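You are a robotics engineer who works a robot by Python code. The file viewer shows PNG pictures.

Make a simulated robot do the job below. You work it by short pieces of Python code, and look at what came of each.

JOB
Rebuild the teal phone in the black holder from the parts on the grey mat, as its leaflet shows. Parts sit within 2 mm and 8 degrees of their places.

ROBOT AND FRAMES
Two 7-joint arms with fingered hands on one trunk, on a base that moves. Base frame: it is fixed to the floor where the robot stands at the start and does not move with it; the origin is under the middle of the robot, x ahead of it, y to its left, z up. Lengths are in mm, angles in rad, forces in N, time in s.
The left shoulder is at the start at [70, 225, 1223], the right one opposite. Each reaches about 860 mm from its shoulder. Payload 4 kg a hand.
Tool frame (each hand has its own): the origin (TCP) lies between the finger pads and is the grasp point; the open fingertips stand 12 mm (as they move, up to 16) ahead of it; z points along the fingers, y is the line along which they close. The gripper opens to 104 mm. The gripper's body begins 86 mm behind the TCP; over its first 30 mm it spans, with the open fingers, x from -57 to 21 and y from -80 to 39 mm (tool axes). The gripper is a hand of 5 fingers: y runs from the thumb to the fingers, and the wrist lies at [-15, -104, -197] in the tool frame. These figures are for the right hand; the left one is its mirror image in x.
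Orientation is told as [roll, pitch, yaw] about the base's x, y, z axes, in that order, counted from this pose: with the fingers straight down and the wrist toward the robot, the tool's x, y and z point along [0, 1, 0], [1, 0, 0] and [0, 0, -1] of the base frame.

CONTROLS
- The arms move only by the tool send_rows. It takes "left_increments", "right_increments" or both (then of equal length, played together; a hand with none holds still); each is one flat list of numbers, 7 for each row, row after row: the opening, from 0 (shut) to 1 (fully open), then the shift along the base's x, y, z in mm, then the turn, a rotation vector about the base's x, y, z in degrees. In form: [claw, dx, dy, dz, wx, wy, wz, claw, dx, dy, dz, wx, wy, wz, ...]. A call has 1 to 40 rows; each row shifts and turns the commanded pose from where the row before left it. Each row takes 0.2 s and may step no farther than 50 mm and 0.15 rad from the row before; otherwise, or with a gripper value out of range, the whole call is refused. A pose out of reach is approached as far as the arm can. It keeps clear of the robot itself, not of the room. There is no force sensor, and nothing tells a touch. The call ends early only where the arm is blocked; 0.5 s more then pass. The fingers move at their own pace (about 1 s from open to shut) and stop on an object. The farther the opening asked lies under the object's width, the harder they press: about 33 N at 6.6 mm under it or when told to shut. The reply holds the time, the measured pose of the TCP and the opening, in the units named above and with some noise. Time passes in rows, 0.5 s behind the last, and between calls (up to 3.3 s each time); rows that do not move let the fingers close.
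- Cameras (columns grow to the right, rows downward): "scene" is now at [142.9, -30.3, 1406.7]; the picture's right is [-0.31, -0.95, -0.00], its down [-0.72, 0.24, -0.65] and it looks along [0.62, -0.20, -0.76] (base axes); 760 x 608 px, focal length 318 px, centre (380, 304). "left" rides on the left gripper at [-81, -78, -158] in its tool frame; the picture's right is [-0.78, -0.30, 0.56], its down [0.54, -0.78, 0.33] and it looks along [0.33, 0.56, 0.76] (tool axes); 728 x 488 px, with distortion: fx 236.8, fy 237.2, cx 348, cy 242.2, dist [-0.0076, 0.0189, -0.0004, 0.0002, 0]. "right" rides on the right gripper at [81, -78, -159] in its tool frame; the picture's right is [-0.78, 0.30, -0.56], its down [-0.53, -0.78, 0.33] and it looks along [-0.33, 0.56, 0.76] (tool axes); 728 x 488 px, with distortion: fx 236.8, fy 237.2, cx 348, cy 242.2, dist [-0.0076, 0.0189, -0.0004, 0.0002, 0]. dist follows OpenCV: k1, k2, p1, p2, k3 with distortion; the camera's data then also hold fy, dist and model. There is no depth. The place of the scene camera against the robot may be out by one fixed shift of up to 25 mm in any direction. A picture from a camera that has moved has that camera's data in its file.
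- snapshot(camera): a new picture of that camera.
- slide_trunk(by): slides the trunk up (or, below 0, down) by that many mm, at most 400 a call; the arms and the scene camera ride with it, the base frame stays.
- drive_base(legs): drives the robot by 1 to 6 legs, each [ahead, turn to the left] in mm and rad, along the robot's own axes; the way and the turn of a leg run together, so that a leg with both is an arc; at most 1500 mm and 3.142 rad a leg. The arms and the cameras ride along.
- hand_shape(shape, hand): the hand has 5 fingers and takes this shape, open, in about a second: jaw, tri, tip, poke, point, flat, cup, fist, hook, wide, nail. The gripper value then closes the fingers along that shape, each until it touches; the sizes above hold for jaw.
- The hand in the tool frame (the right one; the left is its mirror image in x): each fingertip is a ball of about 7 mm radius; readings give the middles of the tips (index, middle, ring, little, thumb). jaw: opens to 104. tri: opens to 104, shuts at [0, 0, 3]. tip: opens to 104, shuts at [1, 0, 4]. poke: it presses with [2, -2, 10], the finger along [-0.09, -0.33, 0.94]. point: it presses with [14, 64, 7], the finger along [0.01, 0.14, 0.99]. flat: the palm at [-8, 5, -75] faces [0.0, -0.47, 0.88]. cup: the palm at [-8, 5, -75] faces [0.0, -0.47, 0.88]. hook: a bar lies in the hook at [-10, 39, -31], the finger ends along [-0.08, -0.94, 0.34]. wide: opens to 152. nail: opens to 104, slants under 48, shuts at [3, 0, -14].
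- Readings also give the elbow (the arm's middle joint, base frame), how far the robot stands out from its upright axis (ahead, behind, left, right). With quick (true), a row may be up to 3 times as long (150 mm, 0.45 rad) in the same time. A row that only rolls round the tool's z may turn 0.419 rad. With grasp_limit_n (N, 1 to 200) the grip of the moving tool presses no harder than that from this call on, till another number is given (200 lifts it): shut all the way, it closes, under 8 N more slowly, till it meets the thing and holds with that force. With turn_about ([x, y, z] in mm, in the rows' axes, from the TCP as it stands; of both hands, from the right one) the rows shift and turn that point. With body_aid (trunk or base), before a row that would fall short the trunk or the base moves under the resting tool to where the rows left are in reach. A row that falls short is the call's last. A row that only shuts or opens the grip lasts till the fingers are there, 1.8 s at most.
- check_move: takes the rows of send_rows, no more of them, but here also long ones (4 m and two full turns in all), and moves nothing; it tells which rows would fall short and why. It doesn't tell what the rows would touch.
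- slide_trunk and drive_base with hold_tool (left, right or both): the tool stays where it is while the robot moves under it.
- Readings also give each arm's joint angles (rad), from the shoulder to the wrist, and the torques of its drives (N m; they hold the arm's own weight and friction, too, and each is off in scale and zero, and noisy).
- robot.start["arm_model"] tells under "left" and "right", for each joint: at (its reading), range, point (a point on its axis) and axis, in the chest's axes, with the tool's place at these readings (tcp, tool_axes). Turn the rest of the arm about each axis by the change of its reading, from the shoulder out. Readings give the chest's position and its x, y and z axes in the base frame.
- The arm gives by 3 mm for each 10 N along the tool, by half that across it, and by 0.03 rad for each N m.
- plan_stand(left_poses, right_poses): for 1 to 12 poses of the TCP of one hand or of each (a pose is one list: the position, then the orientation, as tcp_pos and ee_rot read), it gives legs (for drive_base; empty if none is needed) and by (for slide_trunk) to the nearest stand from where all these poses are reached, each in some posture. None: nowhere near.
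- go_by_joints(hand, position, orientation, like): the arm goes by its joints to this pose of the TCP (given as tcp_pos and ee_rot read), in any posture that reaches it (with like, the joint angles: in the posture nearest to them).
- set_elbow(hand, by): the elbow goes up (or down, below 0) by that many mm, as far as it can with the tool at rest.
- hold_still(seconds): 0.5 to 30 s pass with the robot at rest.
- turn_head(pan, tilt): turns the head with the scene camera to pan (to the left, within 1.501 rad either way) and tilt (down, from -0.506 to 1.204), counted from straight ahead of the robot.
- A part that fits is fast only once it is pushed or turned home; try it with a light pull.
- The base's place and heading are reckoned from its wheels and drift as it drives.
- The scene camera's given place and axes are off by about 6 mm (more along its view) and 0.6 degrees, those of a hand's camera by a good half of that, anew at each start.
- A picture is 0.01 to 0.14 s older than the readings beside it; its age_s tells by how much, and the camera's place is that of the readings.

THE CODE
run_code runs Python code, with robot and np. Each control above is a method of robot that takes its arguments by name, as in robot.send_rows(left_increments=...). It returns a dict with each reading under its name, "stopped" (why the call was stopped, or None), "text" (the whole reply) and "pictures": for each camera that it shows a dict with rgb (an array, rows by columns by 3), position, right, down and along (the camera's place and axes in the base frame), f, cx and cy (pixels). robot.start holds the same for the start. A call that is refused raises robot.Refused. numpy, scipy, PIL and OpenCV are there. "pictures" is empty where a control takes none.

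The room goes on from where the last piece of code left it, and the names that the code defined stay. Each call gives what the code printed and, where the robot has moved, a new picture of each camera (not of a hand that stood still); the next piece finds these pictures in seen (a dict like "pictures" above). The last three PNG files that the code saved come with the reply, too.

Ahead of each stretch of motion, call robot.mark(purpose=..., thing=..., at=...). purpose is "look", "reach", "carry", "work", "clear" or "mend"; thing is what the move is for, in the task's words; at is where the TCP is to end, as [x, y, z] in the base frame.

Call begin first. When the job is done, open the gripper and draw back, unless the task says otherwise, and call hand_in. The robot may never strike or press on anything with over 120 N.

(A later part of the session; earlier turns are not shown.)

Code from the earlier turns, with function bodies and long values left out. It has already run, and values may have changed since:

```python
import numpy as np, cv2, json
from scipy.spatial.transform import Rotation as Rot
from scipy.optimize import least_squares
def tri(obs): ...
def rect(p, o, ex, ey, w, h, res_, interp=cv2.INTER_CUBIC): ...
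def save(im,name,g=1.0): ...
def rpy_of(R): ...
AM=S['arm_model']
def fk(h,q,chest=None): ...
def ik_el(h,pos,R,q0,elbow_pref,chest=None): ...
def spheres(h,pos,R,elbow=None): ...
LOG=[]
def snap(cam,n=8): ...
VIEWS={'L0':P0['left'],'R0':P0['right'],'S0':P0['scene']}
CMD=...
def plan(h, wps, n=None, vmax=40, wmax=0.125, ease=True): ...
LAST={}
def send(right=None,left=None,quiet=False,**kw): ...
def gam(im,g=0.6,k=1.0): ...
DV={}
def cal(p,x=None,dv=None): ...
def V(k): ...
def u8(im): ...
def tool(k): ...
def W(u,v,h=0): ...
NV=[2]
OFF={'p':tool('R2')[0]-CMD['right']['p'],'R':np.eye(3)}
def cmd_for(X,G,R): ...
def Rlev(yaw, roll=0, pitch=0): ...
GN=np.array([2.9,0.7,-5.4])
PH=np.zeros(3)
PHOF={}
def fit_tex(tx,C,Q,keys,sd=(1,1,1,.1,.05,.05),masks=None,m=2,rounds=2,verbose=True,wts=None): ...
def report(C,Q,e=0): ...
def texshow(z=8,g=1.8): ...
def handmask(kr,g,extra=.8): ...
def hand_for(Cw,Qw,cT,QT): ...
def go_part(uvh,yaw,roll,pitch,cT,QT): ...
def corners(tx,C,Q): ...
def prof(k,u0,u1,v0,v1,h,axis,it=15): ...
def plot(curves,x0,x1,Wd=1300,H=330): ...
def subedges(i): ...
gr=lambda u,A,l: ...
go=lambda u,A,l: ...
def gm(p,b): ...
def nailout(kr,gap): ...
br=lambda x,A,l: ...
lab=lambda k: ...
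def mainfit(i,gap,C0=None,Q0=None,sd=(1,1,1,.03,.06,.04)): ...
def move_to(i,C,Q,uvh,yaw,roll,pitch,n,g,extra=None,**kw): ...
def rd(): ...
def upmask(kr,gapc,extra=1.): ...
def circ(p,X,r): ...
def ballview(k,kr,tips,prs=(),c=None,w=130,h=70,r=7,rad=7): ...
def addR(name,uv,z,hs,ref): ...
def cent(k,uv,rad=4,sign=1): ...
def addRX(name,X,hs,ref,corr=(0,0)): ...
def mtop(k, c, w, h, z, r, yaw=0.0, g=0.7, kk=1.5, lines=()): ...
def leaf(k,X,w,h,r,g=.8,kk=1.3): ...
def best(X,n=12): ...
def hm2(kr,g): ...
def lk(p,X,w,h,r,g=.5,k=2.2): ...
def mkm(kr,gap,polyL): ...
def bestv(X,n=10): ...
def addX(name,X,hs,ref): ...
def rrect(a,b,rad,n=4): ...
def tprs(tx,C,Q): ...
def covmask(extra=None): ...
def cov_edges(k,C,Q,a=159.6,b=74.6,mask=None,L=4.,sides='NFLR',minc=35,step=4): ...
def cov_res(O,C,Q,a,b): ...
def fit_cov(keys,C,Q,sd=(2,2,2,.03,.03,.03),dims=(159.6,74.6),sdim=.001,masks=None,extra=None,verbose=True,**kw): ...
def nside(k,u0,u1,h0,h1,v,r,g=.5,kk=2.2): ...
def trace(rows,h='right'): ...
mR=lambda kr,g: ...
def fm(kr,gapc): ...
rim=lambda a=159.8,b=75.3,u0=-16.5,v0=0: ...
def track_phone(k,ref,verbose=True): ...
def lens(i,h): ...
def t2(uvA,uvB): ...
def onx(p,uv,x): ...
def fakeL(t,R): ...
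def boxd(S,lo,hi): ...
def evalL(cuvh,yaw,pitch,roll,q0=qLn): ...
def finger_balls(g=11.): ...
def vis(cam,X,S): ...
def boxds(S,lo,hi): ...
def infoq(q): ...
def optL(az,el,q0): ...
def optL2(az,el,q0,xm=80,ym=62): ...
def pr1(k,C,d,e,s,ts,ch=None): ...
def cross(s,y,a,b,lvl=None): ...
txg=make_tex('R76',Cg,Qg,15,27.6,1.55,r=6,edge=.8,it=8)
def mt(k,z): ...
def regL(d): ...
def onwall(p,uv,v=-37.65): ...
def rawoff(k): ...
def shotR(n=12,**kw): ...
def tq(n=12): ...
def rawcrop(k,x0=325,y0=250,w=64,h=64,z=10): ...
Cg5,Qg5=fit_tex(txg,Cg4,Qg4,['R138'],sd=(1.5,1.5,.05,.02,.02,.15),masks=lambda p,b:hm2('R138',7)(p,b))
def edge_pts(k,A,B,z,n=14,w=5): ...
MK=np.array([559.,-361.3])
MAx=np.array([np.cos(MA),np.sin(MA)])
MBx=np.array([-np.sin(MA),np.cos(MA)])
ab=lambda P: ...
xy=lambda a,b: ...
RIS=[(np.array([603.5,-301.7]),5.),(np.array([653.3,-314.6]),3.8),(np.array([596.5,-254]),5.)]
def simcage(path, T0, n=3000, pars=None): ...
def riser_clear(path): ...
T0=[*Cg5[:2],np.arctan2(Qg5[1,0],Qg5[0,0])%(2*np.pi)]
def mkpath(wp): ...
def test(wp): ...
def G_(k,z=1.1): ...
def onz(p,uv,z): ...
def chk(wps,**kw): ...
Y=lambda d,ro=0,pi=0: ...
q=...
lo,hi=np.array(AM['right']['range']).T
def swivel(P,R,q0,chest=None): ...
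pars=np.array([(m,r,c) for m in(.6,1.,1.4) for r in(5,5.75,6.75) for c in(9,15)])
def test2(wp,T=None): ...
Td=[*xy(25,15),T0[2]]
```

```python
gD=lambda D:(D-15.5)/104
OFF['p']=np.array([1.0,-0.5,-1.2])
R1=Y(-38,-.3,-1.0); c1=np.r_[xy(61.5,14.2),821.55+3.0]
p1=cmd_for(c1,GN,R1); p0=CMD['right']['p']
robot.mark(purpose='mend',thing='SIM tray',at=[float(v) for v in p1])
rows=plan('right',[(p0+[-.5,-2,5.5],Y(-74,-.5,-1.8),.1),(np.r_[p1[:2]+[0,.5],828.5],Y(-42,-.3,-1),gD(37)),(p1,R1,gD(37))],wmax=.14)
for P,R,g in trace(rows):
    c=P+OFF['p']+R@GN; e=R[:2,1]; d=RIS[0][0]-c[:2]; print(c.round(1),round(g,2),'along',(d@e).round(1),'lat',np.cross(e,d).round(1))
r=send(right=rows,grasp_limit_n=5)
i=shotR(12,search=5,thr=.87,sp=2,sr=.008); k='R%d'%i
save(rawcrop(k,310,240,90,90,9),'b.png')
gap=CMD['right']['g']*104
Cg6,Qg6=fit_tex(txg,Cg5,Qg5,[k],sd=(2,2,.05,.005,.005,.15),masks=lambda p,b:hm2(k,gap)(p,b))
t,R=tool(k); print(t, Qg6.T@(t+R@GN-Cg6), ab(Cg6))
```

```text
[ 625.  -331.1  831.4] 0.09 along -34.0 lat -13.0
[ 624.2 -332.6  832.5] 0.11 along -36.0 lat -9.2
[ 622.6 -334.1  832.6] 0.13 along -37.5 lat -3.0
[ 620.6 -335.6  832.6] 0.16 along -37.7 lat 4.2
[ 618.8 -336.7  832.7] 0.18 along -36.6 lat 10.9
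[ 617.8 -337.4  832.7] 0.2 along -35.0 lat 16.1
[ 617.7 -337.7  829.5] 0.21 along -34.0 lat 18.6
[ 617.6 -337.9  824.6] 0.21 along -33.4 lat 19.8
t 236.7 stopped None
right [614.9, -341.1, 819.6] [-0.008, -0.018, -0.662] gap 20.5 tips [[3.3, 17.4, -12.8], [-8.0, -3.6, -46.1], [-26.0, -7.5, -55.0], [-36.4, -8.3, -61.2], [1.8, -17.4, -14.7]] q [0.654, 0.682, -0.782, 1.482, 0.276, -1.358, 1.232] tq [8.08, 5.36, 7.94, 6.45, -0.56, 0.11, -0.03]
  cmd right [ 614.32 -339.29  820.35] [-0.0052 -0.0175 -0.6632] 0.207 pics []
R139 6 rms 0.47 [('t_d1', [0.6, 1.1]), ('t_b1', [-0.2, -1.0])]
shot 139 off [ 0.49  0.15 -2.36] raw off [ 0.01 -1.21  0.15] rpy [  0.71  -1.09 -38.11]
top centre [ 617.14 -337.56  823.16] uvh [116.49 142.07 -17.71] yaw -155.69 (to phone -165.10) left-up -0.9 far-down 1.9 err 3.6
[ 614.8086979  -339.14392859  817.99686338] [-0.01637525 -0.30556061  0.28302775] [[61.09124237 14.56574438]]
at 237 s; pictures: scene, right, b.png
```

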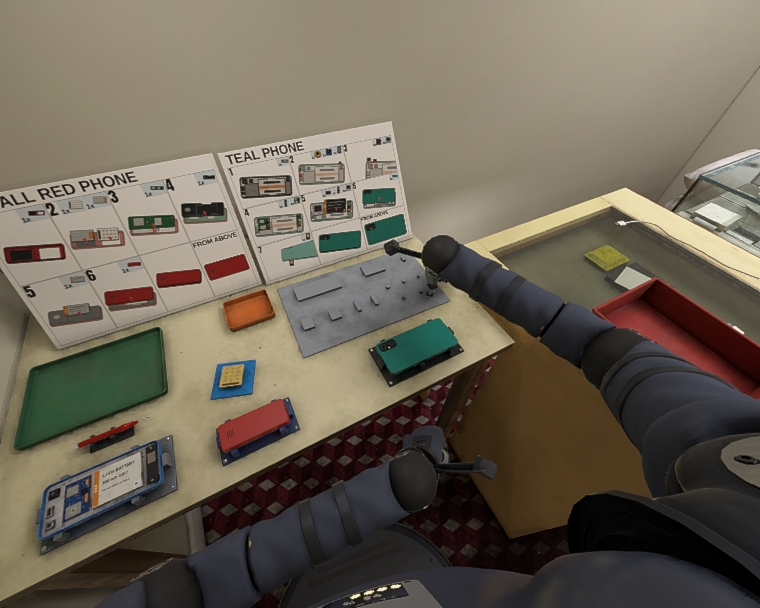

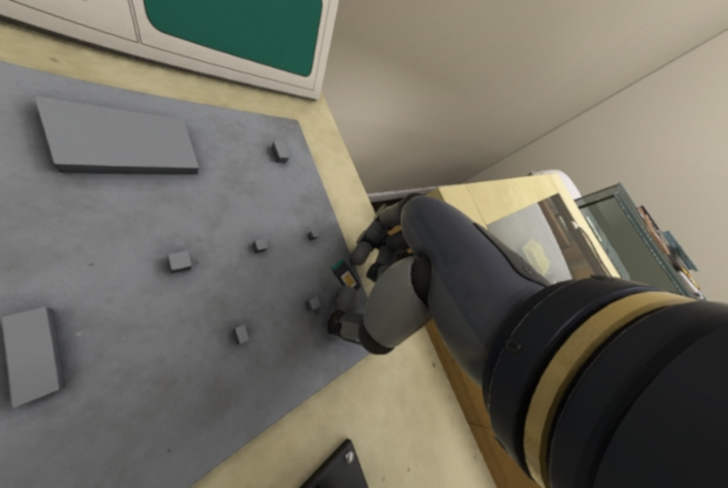

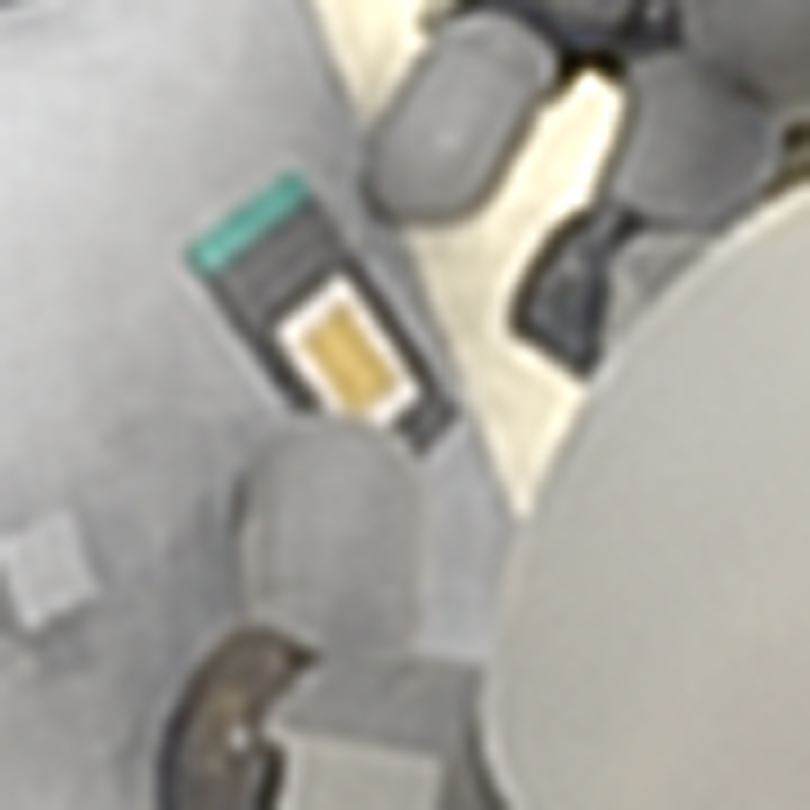

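```python
def cage_rows(wp,zoff,n,z=820.8):
    path=mkpath(wp); rows=[]; p=CMD['right']['p'].copy(); R=CMD['right']['R'].copy()
    for j in range(1,n+1):
        t=j/n; t=.5*t+.5*(3*t*t-2*t**3); cx,cy,ps,D=path(t); Rn=Y(np.degrees(ps),*TILT); q=np.array([cx,cy,z])-Rn@GN-OFF['p']*[1,1,0]-[0,0,zoff[0]+(zoff[1]-zoff[0])*t]
        rows.append([gD(D),*(q-p),*np.degrees(Rot.from_matrix(Rn@R.T).as_rotvec())]); p,R=q,Rn
    return np.array(rows),p
TILT=(-.3,-1.0)
a0,b0=ab(t+R@GN)[0]; print(a0,b0)
robot.mark(purpose='work',thing='SIM tray',at=[float(v) for v in cmd_for(np.r_[xy(48,11),820.8],GN,Y(5))])
z1=820.8-5.4+1.85; dz=z1-CMD['right']['p'][2]
pre=np.array([[gD(37),0,0,dz,0,0,0],[gD(28.5),0,0,0,0,0,0]])
CMD['right']['p']=CMD['right']['p']+[0,0,dz]
rows,pe=cage_rows([(a0,b0,-38,28.5),(57,13,-20,28.5),(48,11,5,28.5)],(-1.85,-1.7),8)
CMD['right']['p']=CMD['right']['p']-[0,0,dz]
rows=np.vstack([pre,rows]); print(rows.round(2))
r=send(right=rows,grasp_limit_n=5)
i=shotR(12,search=5,thr=.87,sp=2,sr=.008); k='R%d'%i
save(rawcrop(k,310,240,90,90,9),'b.png')
def trayfit(k,C,yaw,sd=(2,2,.05,.005,.005,.2)):
    gap=VIEWS[k]['cmd']['g']*104; Q=Rot.from_euler('z',np.radians(yaw)).as_matrix()
    C,Q=fit_tex(txg,np.r_[C[:2],823.16],Q,[k],sd=sd,masks=lambda p,b:hm2(k,gap)(p,b),rounds=3)
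    t,R=tool(k); yw=np.degrees(np.arctan2(Q[1,0],Q[0,0]))%360; hy=np.degrees(rpy_of(R)[2])
    print('tcp z',t[2].round(2),'pinch in tray',(Q.T@(t+R@GN-C)).round(2),'tray ab',ab(C).round(2),'yaw',yw.round(1),'theta',((hy-(yw-270)+180)%360-180).round(1)); return C,Q
t,R=tool(k); Cg7,Qg7=trayfit(k,t+R@GN,5+270-23)
```

```text
61.01718767157698 14.857540809146503
[[ 0.21  0.    0.   -3.1   0.    0.    0.  ]
 [ 0.12  0.    0.    0.    0.    0.    0.  ]
 [ 0.12 -0.66 -0.83 -0.01  0.    0.    4.32]
 [ 0.12 -0.92 -1.02 -0.02  0.   -0.    5.92]
 [ 0.12 -1.23 -1.11 -0.02 -0.    0.    6.68]
 [ 0.12 -1.51 -1.08 -0.02 -0.    0.    6.72]
 [ 0.12 -1.67 -0.99 -0.02  0.    0.    6.42]
 [ 0.12 -1.71 -0.84 -0.02  0.    0.    5.61]
 [ 0.12 -1.55 -0.63 -0.02 -0.    0.    4.4 ]
 [ 0.12 -1.16 -0.41 -0.01  0.   -0.    2.94]]
t 239.5 stopped None
right [604.8, -347.5, 819.5] [-0.007, -0.022, 0.09] gap 14.2 tips [[2.9, 14.1, -13.4], [-8.7, -4.1, -47.3], [-25.4, -7.1, -55.9], [-36.4, -8.3, -61.2], [3.2, -14.9, -15.0]] q [0.653, 0.92, -0.866, 1.496, 0.794, -0.827, 0.447] tq [6.31, 7.08, 7.69, 4.81, -0.18, 0.06, -0.16]
  cmd right [ 603.92 -346.21  817.1 ] [-0.0052 -0.0175  0.0873] 0.125 pics []
R140 3 rms 0.13 []
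shot 140 off [ 0.46 -0.63  0.62] raw off [-0.34 -1.23  1.61] rpy [-0.73 -1.49  4.86]
top centre [ 604.47 -341.86  823.16] uvh [118.66 128.86 -17.71] yaw -118.69 (to phone -128.10) left-up -0.0 far-down 0.0 err 11.8
tcp z 817.72 pinch in tray [ 1.63  1.14 -0.06] tray ab [[47.91 12.26]] yaw 241.3 theta 33.5
at 240 s; pictures: scene, right, b.png
```

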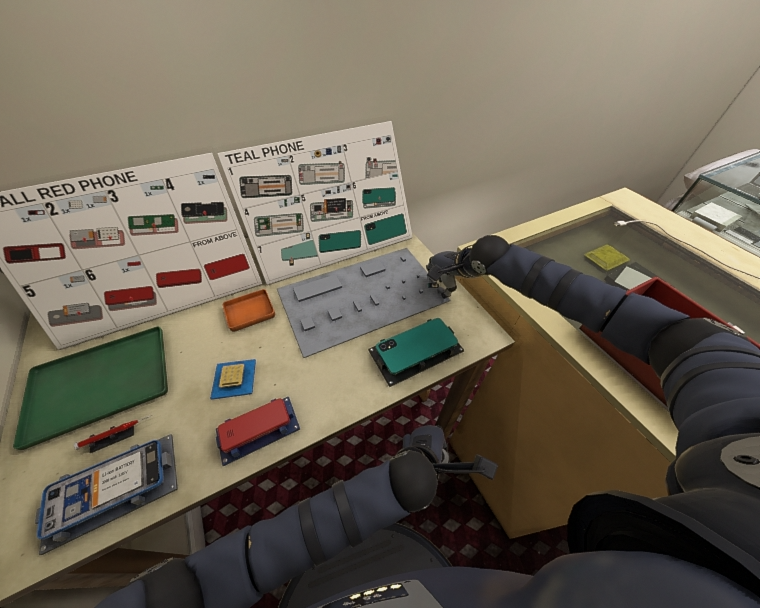

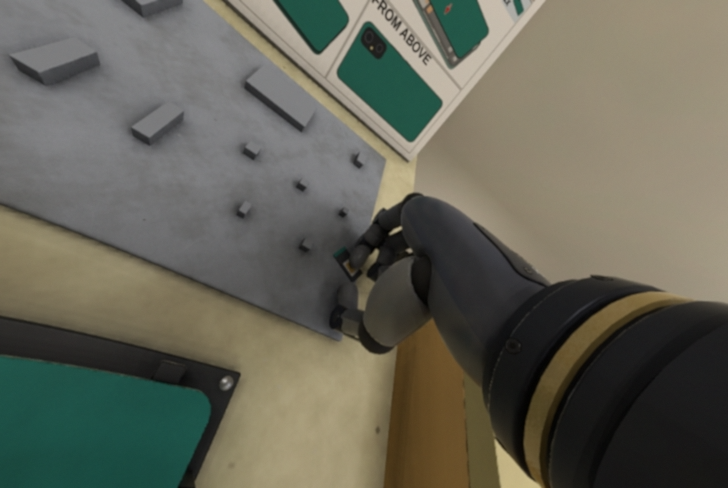

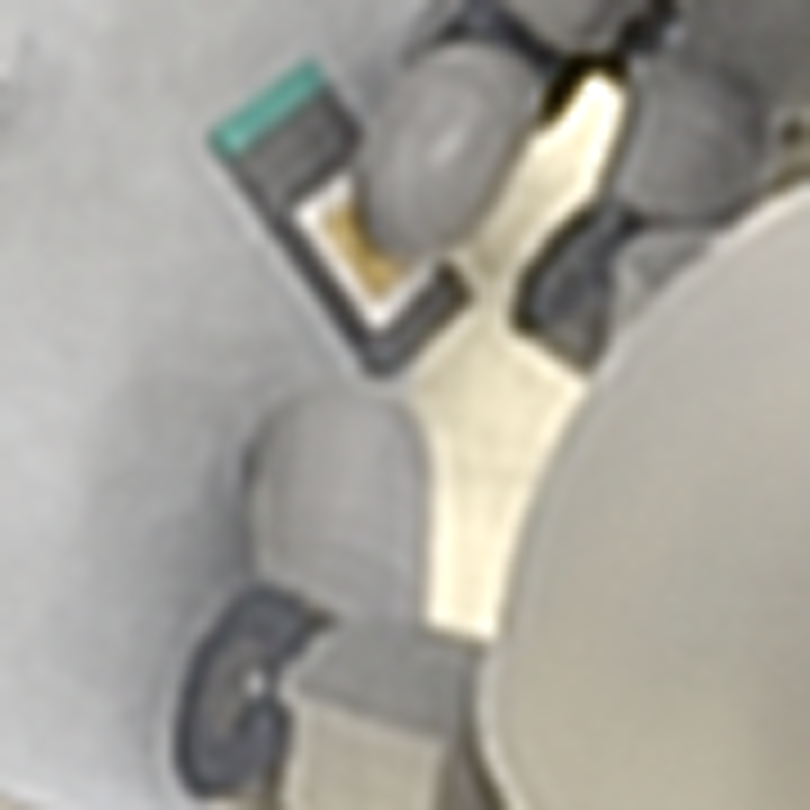

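```python
MO=np.r_[xy(215,330),821.55]; EXm=np.r_[-MBx,0]; EYm=np.r_[-MAx,0]; MR=1.5; MW,MH=345,230
HANDPOLY=np.array([(325,345),(328,300),(335,278),(330,250),(348,240),(372,205),(410,188),(450,200),(728,200),(728,488),(478,488),(478,410),(425,335),(380,362)],np.int32)
RISALL=[(603.5,-301.7,7),(653.3,-314.6,6),(596.5,-254,9),(647.3,-272.9,8),(641.5,-228.8,9),(725,-301.3,14)]
def matimg(k,p=None):
    p=V(k) if p is None else p; g=np.log(np.maximum(p['rgb'].mean(2),3)).astype(np.float32)
    M=np.ones(g.shape,np.float32); cv2.fillPoly(M,[HANDPOLY],0); M[:3]=M[-3:]=0; M[:,:3]=M[:,-3:]=0
    q=dict(p); q['rgb']=np.dstack([g,M,M]); im=rect(q,MO,EXm,EYm,MW,MH,MR,cv2.INTER_LINEAR); return im[...,0],im[...,1]>.99
def hp(im,m,s1=1.2,s2=9):
    m=m.astype(np.float32); B=lambda a,s:cv2.GaussianBlur(a,(0,0),s)
    return (B(im*m,s1)/np.maximum(B(m,s1),1e-3)-B(im*m,s2)/np.maximum(B(m,s2),1e-3))*m
T_=[]
for a in['R135','R139','R140','R128']:
    im,m=matimg(a); T_.append(u8(np.clip(128+hp(im,m)*1800,0,255)))
save(cv2.cvtColor(cv2.resize(np.vstack([np.hstack(T_[:2]),np.hstack(T_[2:])]),None,fx=1.5,fy=1.5),cv2.COLOR_GRAY2RGB),'a.png')
```

```text
at 240 s; pictures: a.png
```

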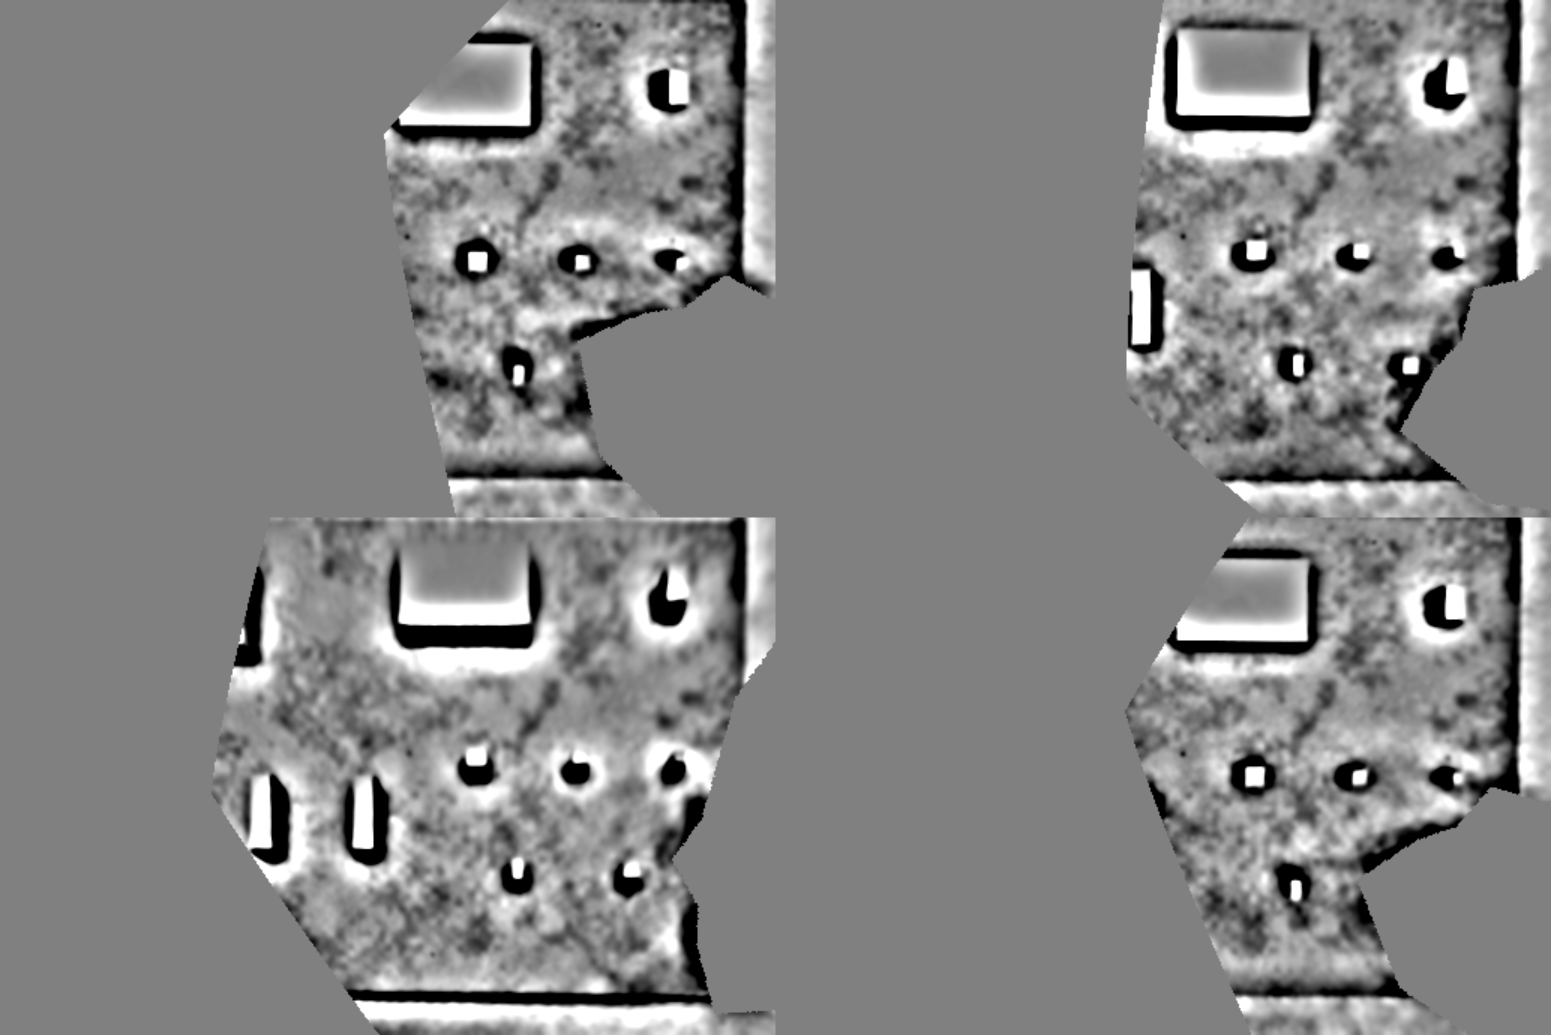

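```python
from scipy.ndimage import map_coordinates
gA,gB=np.meshgrid(215-(np.arange(int(MH*MR))+.5)/MR,330-(np.arange(int(MW*MR))+.5)/MR,indexing='ij')
OKm=(gA>6)&(gA<208)&(gB>7)&(gB<300)
for a0_,a1_,b0_,b1_ in[(147,215,82,166),(160,196,21,48),(87,113,106,131),(88,112,61,84),(89,112,20,42),(37,66,89,111),(41,67,39,63),(54,109,152,184),(54,109,195,228),(140,215,205,330)]:
    OKm&=~((gA>a0_)&(gA<a1_)&(gB>b0_)&(gB<b1_))
PTS=np.c_[MK+gA[OKm][::3,None]*MAx+gB[OKm][::3,None]*MBx,np.full(len(gA[OKm][::3]),821.55)]
def prep(k):
    p=V(k); im,m=matimg(k,p); t,R=tool(k); X=MK+gA[...,None]*MAx+gB[...,None]*MBx
    m=m&OKm&(np.linalg.norm(X-t[:2],axis=2)>32); h=hp(im,m,1.3,8); w=cv2.erode(m.astype(np.uint8),np.ones((5,5),np.uint8)).astype(np.float32)
    return dict(p=p,h=h,w=w,k=k)
def samp(P,d,what='h'):
    p1=cal(VIEWS[P['k']],None,d); p0=P['p']; A1=np.array([p1[n] for n in('right','down','along')]); A0=np.array([p0[n] for n in('right','down','along')])
    v=((PTS-p1['position'])@A1.T)@A0; X=p0['position']+v*((821.55-p0['position'][2])/v[:,2])[:,None]-MO
    return map_coordinates(P[what],[X@EYm*MR-.5,X@EXm*MR-.5],order=1)
def matreg(ks,fixed=(),sp=1.5,sr=.004,rounds=2):
    for rd in range(rounds):
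        al=list(ks)+list(fixed); P={k:prep(k) for k in al}; D={k:DV.get(k,np.zeros(6)).copy() for k in al}; Wt={k:samp(P[k],D[k],'w')>.99 for k in al}
        prs=[(a,b) for j,a in enumerate(ks) for b in al[j+1:]]; Fx={k:samp(P[k],D[k]) for k in fixed}; cache={}
        def S(k,d):
            key=(k,d.tobytes())
            if key not in cache: cache[key]=samp(P[k],d)
            return cache[key]
        def f(x):
            x=x.reshape(-1,6); s={k:S(k,x[j]*sc) for j,k in enumerate(ks)}; s.update(Fx)
            return np.concatenate([(s[a]-s[b])[Wt[a]&Wt[b]]/.006/np.sqrt(6*max(1,len(al)-1)) for a,b in prs]+[(x*sc/np.r_[[sp]*3,[sr]*3]).ravel()])
        sc=np.r_[1,1,1,.005,.005,.005]; x0=np.concatenate([D[k]/sc for k in ks])
        jac=lambda x:np.stack([(f(x+np.eye(len(x))[j]*.1)-f(x-np.eye(len(x))[j]*.1))/.2 for j in range(len(x))],1)
        s=least_squares(f,x0,jac,loss='soft_l1',f_scale=.5,max_nfev=12)
        for j,k in enumerate(ks): DV[k]=s.x.reshape(-1,6)[j]*sc
    for k in ks:
        t,R=tool(k); cs=[np.corrcoef(samp(P[k],DV[k])[Wt[k]&Wt[b]],samp(P[b],DV[b])[Wt[k]&Wt[b]])[0,1].round(2) for b in al if b!=k and (Wt[k]&Wt[b]).sum()>200]
        print(k,'tcp',t.round(2),'off',(t-VIEWS[k]['cmd']['p']).round(2),'rpy',np.degrees(rpy_of(R)).round(2),'dv',DV[k][:3].round(1),(DV[k][3:]*1e3).round(1),'corr',cs)
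DVold={k:DV[k].copy() for k in DV}
matreg(['R128','R130','R135','R136','R139','R140'])
```

```text
R128 tcp [ 621.94 -333.34  823.52] off [-0.03 -4.76 -0.43] rpy [ 2.900e-01  1.000e-02 -6.564e+01] dv [-1.8 -3.1 -0.8] [ 0.2 -0.9  9.4] corr [np.float64(0.87), np.float64(0.86), np.float64(0.86), np.float64(0.75), np.float64(0.77)]
R130 tcp [ 621.3  -333.64  818.85] off [-0.   -4.18  0.88] rpy [-4.100e-01 -7.000e-02 -7.645e+01] dv [-1.1 -3.5  0.7] [ 0.3  3.8 11.6] corr [np.float64(0.87), np.float64(0.96), np.float64(0.95), np.float64(0.72), np.float64(0.73)]
R135 tcp [ 621.5  -334.05  822.25] off [ 0.19 -4.6  -0.22] rpy [-3.200e-01 -5.000e-02 -7.641e+01] dv [-2.3 -3.3  1.1] [ 0.8  2.7 10.3] corr [np.float64(0.86), np.float64(0.96), np.float64(0.94), np.float64(0.71), np.float64(0.73)]
R136 tcp [ 621.52 -333.41  816.89] off [ 0.22 -3.96  1.59] rpy [ -0.54  -1.93 -76.05] dv [-1.7 -2.9 -0.3] [ 0.3  1.7 11.1] corr [np.float64(0.86), np.float64(0.95), np.float64(0.94), np.float64(0.74), np.float64(0.73)]
R139 tcp [ 613.04 -343.43  820.41] off [-1.28 -4.14  0.06] rpy [ -0.35  -1.22 -37.4 ] dv [-2.8 -3.  -0.2] [-0.7 -0.5 12.4] corr [np.float64(0.75), np.float64(0.72), np.float64(0.71), np.float64(0.74), np.float64(0.81)]
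R140 tcp [ 600.58 -352.15  819.65] off [-3.34 -5.94  2.55] rpy [-0.27 -1.37  5.83] dv [-3.8 -6.   1. ] [ 1.6 -0.1 11. ] corr [np.float64(0.77), np.float64(0.73), np.float64(0.73), np.float64(0.73), np.float64(0.81)]
at 240 s; pictures: none, as the robot has not moved
```

```python
print(LAST['right_elbow'],LAST['chest position'],[l['right_elbow'] for l in LOG[-5:]],[l['chest position'] for l in LOG[-5:]])
# red box rim corners
for uvS,uvR in [((593,310),(349,385)),((656,279),(452,402))]:
    X,e=tri([(V('S0'),np.array(uvS,float)),(V('R0'),np.array(uvR,float))]); print(X.round(0),e)
q=np.array(LAST['right_joint angles']); print(fk('right',q)[2].round(0))
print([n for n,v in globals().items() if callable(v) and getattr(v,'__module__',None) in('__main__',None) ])
for l in LOG:
    if 'cmd_right' in l and abs(np.degrees(rpy_of(l['cmd_right']['R']))[2]-5)<35 and l['cmd_right']['p'][0]>560:
        c=l['cmd_right']; print(l['time_s'],c['p'].round(0),np.degrees(rpy_of(c['R']))[2].round(0),(np.array(l['right_tcp_pos'])-c['p']).round(1),l['right_joint torques'],l['right_elbow'])
ps=seen['scene']; save(cv2.resize(u8(gam(np.array(ps['rgb'],float),.6,1.3))[200:480,380:760],None,fx=3,fy=3,interpolation=cv2.INTER_CUBIC),'a.png')
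```

```text
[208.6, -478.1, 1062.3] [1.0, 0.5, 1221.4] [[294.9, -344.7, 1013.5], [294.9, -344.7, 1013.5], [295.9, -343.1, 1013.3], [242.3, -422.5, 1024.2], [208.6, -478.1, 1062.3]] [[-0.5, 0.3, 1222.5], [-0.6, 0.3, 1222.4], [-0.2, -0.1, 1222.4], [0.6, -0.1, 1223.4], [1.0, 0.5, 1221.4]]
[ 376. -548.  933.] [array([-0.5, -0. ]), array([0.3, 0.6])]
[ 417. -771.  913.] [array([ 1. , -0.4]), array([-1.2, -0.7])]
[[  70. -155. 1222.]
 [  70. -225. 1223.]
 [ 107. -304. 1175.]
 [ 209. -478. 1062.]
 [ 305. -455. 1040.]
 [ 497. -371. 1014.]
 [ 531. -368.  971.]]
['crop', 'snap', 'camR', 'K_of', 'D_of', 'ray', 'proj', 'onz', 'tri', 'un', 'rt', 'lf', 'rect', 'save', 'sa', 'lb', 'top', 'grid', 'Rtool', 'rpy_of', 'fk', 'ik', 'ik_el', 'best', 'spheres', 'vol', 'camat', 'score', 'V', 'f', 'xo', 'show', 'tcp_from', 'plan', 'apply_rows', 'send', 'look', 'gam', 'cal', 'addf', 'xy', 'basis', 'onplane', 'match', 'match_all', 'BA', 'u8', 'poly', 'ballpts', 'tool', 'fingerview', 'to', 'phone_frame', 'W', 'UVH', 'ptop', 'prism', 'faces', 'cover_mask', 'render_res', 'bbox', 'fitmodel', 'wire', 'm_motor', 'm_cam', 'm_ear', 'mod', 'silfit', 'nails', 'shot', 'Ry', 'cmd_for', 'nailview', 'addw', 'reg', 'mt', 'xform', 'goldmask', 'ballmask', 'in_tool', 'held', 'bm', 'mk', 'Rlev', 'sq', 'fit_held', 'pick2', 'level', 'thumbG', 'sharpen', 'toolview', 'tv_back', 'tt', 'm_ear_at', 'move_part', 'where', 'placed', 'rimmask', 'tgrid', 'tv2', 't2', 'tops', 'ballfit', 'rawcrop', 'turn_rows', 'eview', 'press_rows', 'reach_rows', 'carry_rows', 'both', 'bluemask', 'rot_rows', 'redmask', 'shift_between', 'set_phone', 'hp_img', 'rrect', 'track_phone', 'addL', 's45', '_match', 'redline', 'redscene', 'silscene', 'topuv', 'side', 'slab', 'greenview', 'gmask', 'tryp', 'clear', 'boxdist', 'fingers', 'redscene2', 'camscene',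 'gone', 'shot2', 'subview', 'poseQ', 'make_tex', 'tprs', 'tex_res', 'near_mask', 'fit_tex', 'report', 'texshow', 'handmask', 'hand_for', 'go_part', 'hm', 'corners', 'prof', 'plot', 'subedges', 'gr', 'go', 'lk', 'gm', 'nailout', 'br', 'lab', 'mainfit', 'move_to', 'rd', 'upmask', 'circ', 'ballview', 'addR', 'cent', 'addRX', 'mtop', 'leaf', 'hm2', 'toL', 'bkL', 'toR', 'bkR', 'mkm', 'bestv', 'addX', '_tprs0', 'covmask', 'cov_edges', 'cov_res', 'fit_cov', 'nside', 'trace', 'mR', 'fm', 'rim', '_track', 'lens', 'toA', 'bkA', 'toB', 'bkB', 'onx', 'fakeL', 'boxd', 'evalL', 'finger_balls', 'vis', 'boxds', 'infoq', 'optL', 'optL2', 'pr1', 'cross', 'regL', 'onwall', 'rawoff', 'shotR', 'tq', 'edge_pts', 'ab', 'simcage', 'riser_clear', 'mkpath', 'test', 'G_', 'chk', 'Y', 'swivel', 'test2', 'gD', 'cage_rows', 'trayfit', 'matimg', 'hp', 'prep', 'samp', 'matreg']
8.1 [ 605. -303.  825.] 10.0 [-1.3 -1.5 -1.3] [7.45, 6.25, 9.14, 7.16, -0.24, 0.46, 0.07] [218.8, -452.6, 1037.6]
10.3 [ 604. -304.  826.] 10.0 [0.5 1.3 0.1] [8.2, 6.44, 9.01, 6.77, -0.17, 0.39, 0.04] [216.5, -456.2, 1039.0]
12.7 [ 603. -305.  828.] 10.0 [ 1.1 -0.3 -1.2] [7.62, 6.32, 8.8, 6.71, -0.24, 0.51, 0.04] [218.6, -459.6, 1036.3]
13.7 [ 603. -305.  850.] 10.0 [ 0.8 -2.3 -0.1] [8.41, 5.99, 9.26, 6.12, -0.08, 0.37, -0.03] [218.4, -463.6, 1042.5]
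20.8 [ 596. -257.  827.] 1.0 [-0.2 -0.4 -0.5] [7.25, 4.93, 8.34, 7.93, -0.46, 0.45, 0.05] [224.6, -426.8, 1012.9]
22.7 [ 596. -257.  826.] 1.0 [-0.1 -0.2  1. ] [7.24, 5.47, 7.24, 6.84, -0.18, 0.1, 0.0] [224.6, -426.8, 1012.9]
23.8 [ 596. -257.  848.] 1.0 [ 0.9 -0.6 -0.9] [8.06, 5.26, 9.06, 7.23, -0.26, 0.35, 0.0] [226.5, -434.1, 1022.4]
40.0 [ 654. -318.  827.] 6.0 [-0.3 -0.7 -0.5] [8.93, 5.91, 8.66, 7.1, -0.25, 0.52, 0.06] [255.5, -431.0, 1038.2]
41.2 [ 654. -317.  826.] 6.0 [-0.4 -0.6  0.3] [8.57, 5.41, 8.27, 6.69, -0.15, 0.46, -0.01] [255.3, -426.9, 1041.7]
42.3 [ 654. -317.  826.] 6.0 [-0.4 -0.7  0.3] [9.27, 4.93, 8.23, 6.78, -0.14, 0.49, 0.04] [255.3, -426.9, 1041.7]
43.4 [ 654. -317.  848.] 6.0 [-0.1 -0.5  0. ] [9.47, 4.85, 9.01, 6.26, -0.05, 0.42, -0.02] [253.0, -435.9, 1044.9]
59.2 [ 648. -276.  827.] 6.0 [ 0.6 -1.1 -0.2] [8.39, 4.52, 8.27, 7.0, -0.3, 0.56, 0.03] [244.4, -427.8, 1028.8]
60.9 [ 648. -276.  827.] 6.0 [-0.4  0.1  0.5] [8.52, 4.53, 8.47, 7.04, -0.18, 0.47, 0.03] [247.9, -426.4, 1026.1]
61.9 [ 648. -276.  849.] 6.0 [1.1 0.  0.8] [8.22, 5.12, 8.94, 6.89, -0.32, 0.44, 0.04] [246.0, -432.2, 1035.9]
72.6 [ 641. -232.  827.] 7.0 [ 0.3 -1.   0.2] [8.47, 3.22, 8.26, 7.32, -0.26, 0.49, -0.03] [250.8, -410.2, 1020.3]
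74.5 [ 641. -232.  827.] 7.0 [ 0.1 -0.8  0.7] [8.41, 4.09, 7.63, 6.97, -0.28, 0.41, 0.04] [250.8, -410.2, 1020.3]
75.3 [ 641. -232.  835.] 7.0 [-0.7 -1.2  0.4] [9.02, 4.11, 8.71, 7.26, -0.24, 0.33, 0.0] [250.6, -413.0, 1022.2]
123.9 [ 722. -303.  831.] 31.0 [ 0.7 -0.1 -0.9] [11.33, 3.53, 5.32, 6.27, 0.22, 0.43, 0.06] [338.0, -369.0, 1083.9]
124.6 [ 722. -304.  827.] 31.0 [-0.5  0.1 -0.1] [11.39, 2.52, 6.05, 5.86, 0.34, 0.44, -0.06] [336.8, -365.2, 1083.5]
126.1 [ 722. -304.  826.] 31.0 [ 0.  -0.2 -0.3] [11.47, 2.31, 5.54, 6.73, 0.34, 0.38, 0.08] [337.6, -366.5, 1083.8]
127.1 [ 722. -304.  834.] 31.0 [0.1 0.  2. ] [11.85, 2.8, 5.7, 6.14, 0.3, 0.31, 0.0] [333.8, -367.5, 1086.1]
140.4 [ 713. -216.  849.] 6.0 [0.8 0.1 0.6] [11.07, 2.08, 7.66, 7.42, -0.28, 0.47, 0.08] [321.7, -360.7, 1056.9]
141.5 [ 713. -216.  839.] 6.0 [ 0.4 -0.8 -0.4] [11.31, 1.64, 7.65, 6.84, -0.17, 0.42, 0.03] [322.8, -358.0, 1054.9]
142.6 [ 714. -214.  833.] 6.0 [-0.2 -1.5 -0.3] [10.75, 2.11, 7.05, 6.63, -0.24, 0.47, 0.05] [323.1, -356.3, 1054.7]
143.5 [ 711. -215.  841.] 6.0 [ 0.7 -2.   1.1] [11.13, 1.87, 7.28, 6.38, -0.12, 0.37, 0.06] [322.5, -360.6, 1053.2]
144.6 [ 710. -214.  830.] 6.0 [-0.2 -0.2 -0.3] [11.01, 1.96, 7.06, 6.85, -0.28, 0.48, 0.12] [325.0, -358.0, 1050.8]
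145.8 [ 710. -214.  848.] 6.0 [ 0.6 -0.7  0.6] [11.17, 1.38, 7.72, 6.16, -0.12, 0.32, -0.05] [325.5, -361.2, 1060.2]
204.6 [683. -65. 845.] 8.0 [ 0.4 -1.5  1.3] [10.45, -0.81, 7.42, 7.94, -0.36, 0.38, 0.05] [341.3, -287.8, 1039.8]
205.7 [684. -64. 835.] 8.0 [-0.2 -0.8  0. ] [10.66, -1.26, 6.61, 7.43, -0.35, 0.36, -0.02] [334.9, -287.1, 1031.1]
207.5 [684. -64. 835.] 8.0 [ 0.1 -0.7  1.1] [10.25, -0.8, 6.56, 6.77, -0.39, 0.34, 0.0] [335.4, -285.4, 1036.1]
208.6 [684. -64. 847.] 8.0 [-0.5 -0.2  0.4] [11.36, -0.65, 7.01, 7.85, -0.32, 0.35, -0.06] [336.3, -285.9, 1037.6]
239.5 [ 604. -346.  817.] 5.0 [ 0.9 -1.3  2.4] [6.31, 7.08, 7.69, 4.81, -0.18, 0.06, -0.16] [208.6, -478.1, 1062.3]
at 240 s; pictures: a.png
```

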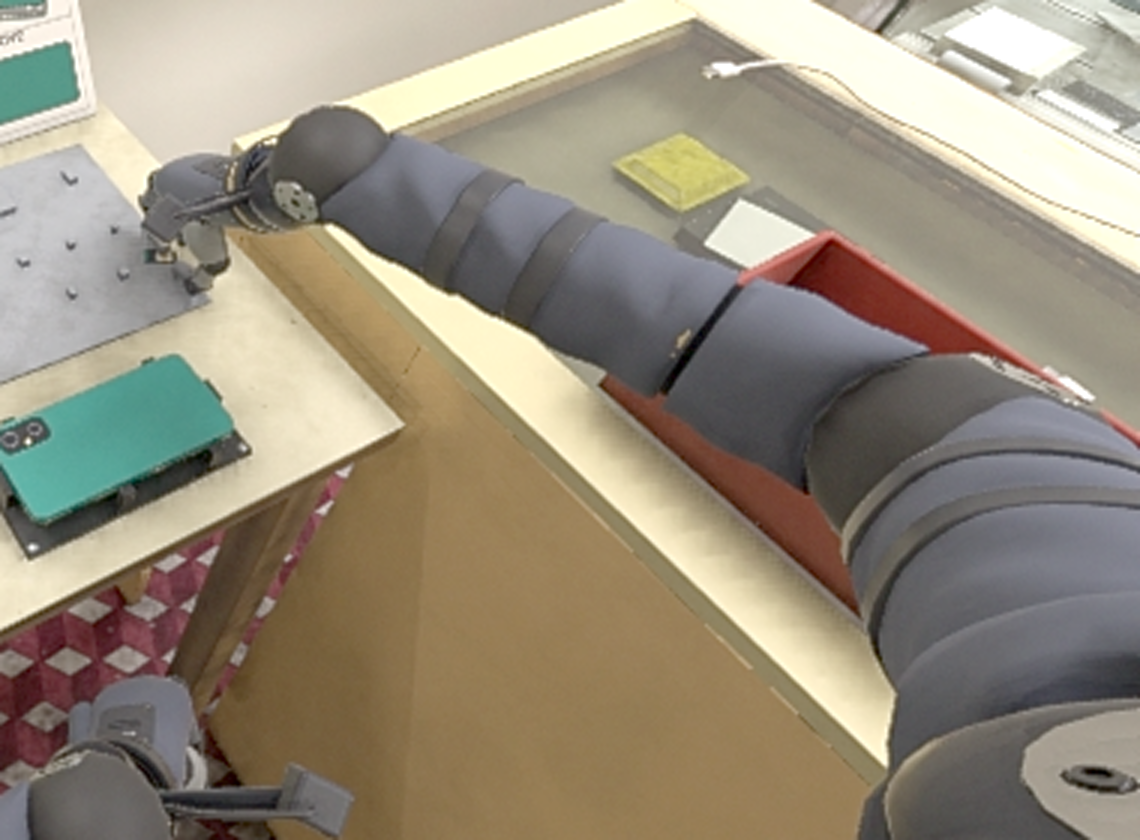

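```python
DVnew={a:DV[a].copy() for a in['R128','R130','R135','R136','R139','R140']}
for a in['R128','R130','R135','R136','R139']: DV[a]=DVold[a].copy()
DV['R140']=DVold['R140'].copy()
matreg(['R139','R140'],fixed=['R135','R128','R130'],sp=2.5,sr=.008,rounds=3)
t,R=tool('R140')
Cg7,Qg7=trayfit('R140',(t+R@(GN+[0,10,0])),245,sd=(4,4,.05,.005,.005,.3))
Cg7,Qg7=trayfit('R140',Cg7,np.degrees(np.arctan2(Qg7[1,0],Qg7[0,0])))
print('index ball in tray',Qg7.T@(t+R@np.array([2.9,14.1,-13.4])-Cg7),'thumb',Qg7.T@(t+R@np.array([2.4,-14.2,-15])-Cg7))
out=np.array([Cg7+Qg7@[x,y,0] for x,y in[(-13.8,-7.5),(13.8,-7.5),(13.8,7.5),(-13.8,7.5)]])
save(mtop('R140',(600,-340),70,80,823.16,10,0.,g=.5,kk=2,lines=[(out,(255,0,255))]),'a.png')
for a,A,B in [('R140',(545,-260),(554,-330))]:
    P=edge_pts(a,A,B,821.55); print(ab(P).round(1).T)
P=edge_pts('R140',(660,-345),(720,-336.5),821.55); print(ab(P).round(1).T)
```

```text
R139 tcp [ 614.28 -338.8   819.97] off [-0.05  0.5  -0.38] rpy [ -0.48  -1.13 -38.4 ] dv [ 0.9  2.  -0.7] [-1.5  2.1 -5.1] corr [np.float64(0.76), np.float64(0.65), np.float64(0.7), np.float64(0.68)]
R140 tcp [ 602.28 -347.05  818.57] off [-1.64 -0.85  1.46] rpy [-0.24 -1.46  4.87] dv [-1.1  0.5 -0.1] [ 2.3 -1.6 -5.8] corr [np.float64(0.76), np.float64(0.68), np.float64(0.76), np.float64(0.69)]
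top centre [ 614.33 -341.37  823.16] uvh [119.79 138.67 -17.7 ] yaw -111.96 (to phone -121.37) left-up -0.1 far-down 0.9 err 3.3
tcp z 818.57 pinch in tray [ 6.9  -9.87  0.91] tray ab [[57.73 11.23]] yaw 248.0 theta 26.8
top centre [ 614.33 -341.37  823.16] uvh [119.79 138.67 -17.7 ] yaw -111.95 (to phone -121.37) left-up -0.1 far-down 0.9 err 3.3
tcp z 818.57 pinch in tray [ 6.9  -9.87  0.91] tray ab [[57.73 11.23]] yaw 248.1 theta 26.8
index ball in tray [0.78518354 1.87553775 9.16772008] thumb [ 13.9896636  -23.18867893  10.22920401]
[[-3.1 -3.  -3.1 -2.6 -2.8]
 [54.4 49.4 44.4 39.3 34.3]]
[[104.5 108.8 113.2 117.6 122.  126.3 130.7 135.1 139.4 143.7 147.9 152.1
  156.4 160.7]
 [ -0.4  -1.8  -2.9  -3.5  -0.4  -1.4  -1.5  -1.3  -1.6  -1.7  -1.8  -2.
   -1.8  -1.7]]
at 240 s; pictures: a.png
```

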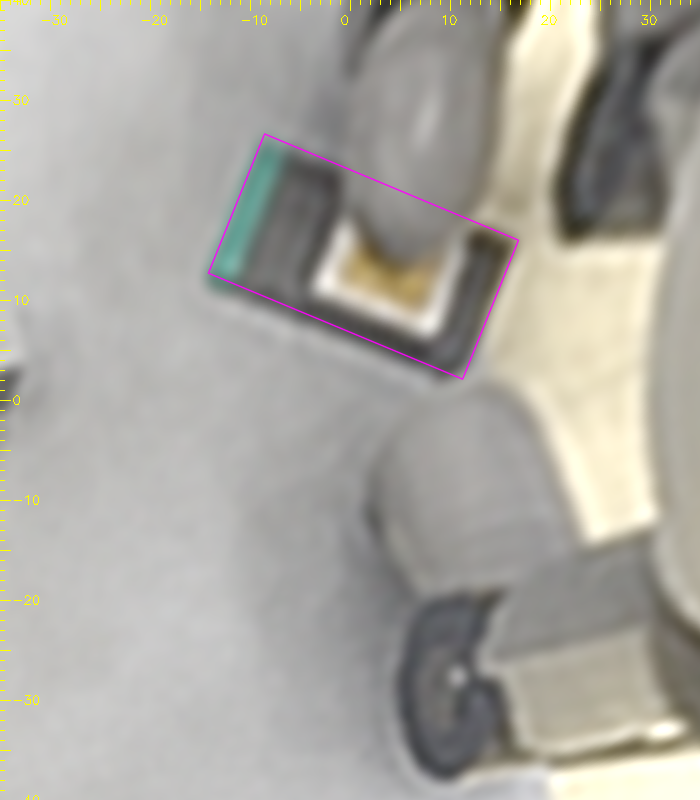

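```python
d=-11*MAx+1.5*MBx; g=CMD['right']['g']
robot.mark(purpose='work',thing='SIM tray',at=[float(v) for v in CMD['right']['p']+np.r_[d,-2.2]])
rows=[[g,0,0,-2.2,0,0,0],[g,0,0,0,0,0,0]]+[[g,*(d*w),0,0,0,0] for w in(.25,.4,.35)]
r=send(right=rows,grasp_limit_n=5)
def shotM(refs,n=12,init=None):
    NV[0]+=1; i=NV[0]; k='R%d'%i; VIEWS[k]=snap('right',n); VIEWS[k]['cmd']=dict(CMD['right']); PHOF['L%d'%i]=PH.copy()
    DV[k]=DV[init or refs[0]].copy(); matreg([k],fixed=refs,sp=3,sr=.008,rounds=3); t,R=tool(k); OFF['p']=t-CMD['right']['p']; print('raw',rawoff(k).round(2)); return k
for a in DVnew: DV[a]=DVnew[a].copy()
# joint gauge: move the mat frame with it
for a in['R135','R139','R140']:
    t,R=tool(a); print(a,t.round(2))
Cg7,Qg7=trayfit('R140',Cg7+[-1.7,-5,0],249)
k=shotM(['R140','R139'])
Cg8,Qg8=trayfit(k,Cg7+np.r_[d,0]*.5,249,sd=(5,5,.05,.005,.005,.2))
save(np.hstack([rawcrop('R140',310,230,90,90,8),rawcrop(k,310,230,90,90,8)]),'b.png')
```

```text
t 240.9 stopped None
right [593.7, -347.4, 819.6] [-0.008, -0.026, 0.09] gap 13.6 tips [[2.9, 14.1, -13.4], [-8.3, -4.1, -47.0], [-25.4, -7.1, -55.9], [-36.4, -8.3, -61.2], [3.2, -14.9, -15.0]] q [0.625, 0.946, -0.857, 1.538, 0.778, -0.82, 0.475] tq [5.1, 7.3, 6.58, 4.51, -0.1, -0.11, -0.08]
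  cmd right [ 592.82 -346.41  814.9 ] [-0.0052 -0.0175  0.0873] 0.125 pics []
R135 [ 621.5  -334.05  822.25]
R139 [ 613.04 -343.43  820.41]
R140 [ 600.58 -352.15  819.65]
top centre [ 613.2  -346.66  823.17] uvh [124.82 136.69 -17.69] yaw -111.27 (to phone -120.69) left-up 0.0 far-down 0.5 err 3.4
tcp z 819.65 pinch in tray [  6.82 -10.59   1.94] tray ab [[55.8   6.18]] yaw 248.7 theta 27.1
R141 tcp [ 590.29 -352.56  819.55] off [-2.53 -6.16  4.65] rpy [-0.3  -1.54  5.73] dv [-3.8 -6.7  0.8] [ 1.6  0.4 11.4] corr [np.float64(0.86), np.float64(0.72)]
raw [ 0.48 -0.69  4.03]
top centre [ 612.88 -346.61  823.15] uvh [124.72 136.38 -17.71] yaw -111.42 (to phone -120.84) left-up -0.1 far-down 0.2 err 2.6
tcp z 819.55 pinch in tray [ 10.93 -19.7    1.8 ] tray ab [[55.49  6.28]] yaw 248.6 theta 27.2
at 241 s; pictures: scene, right, b.png
```

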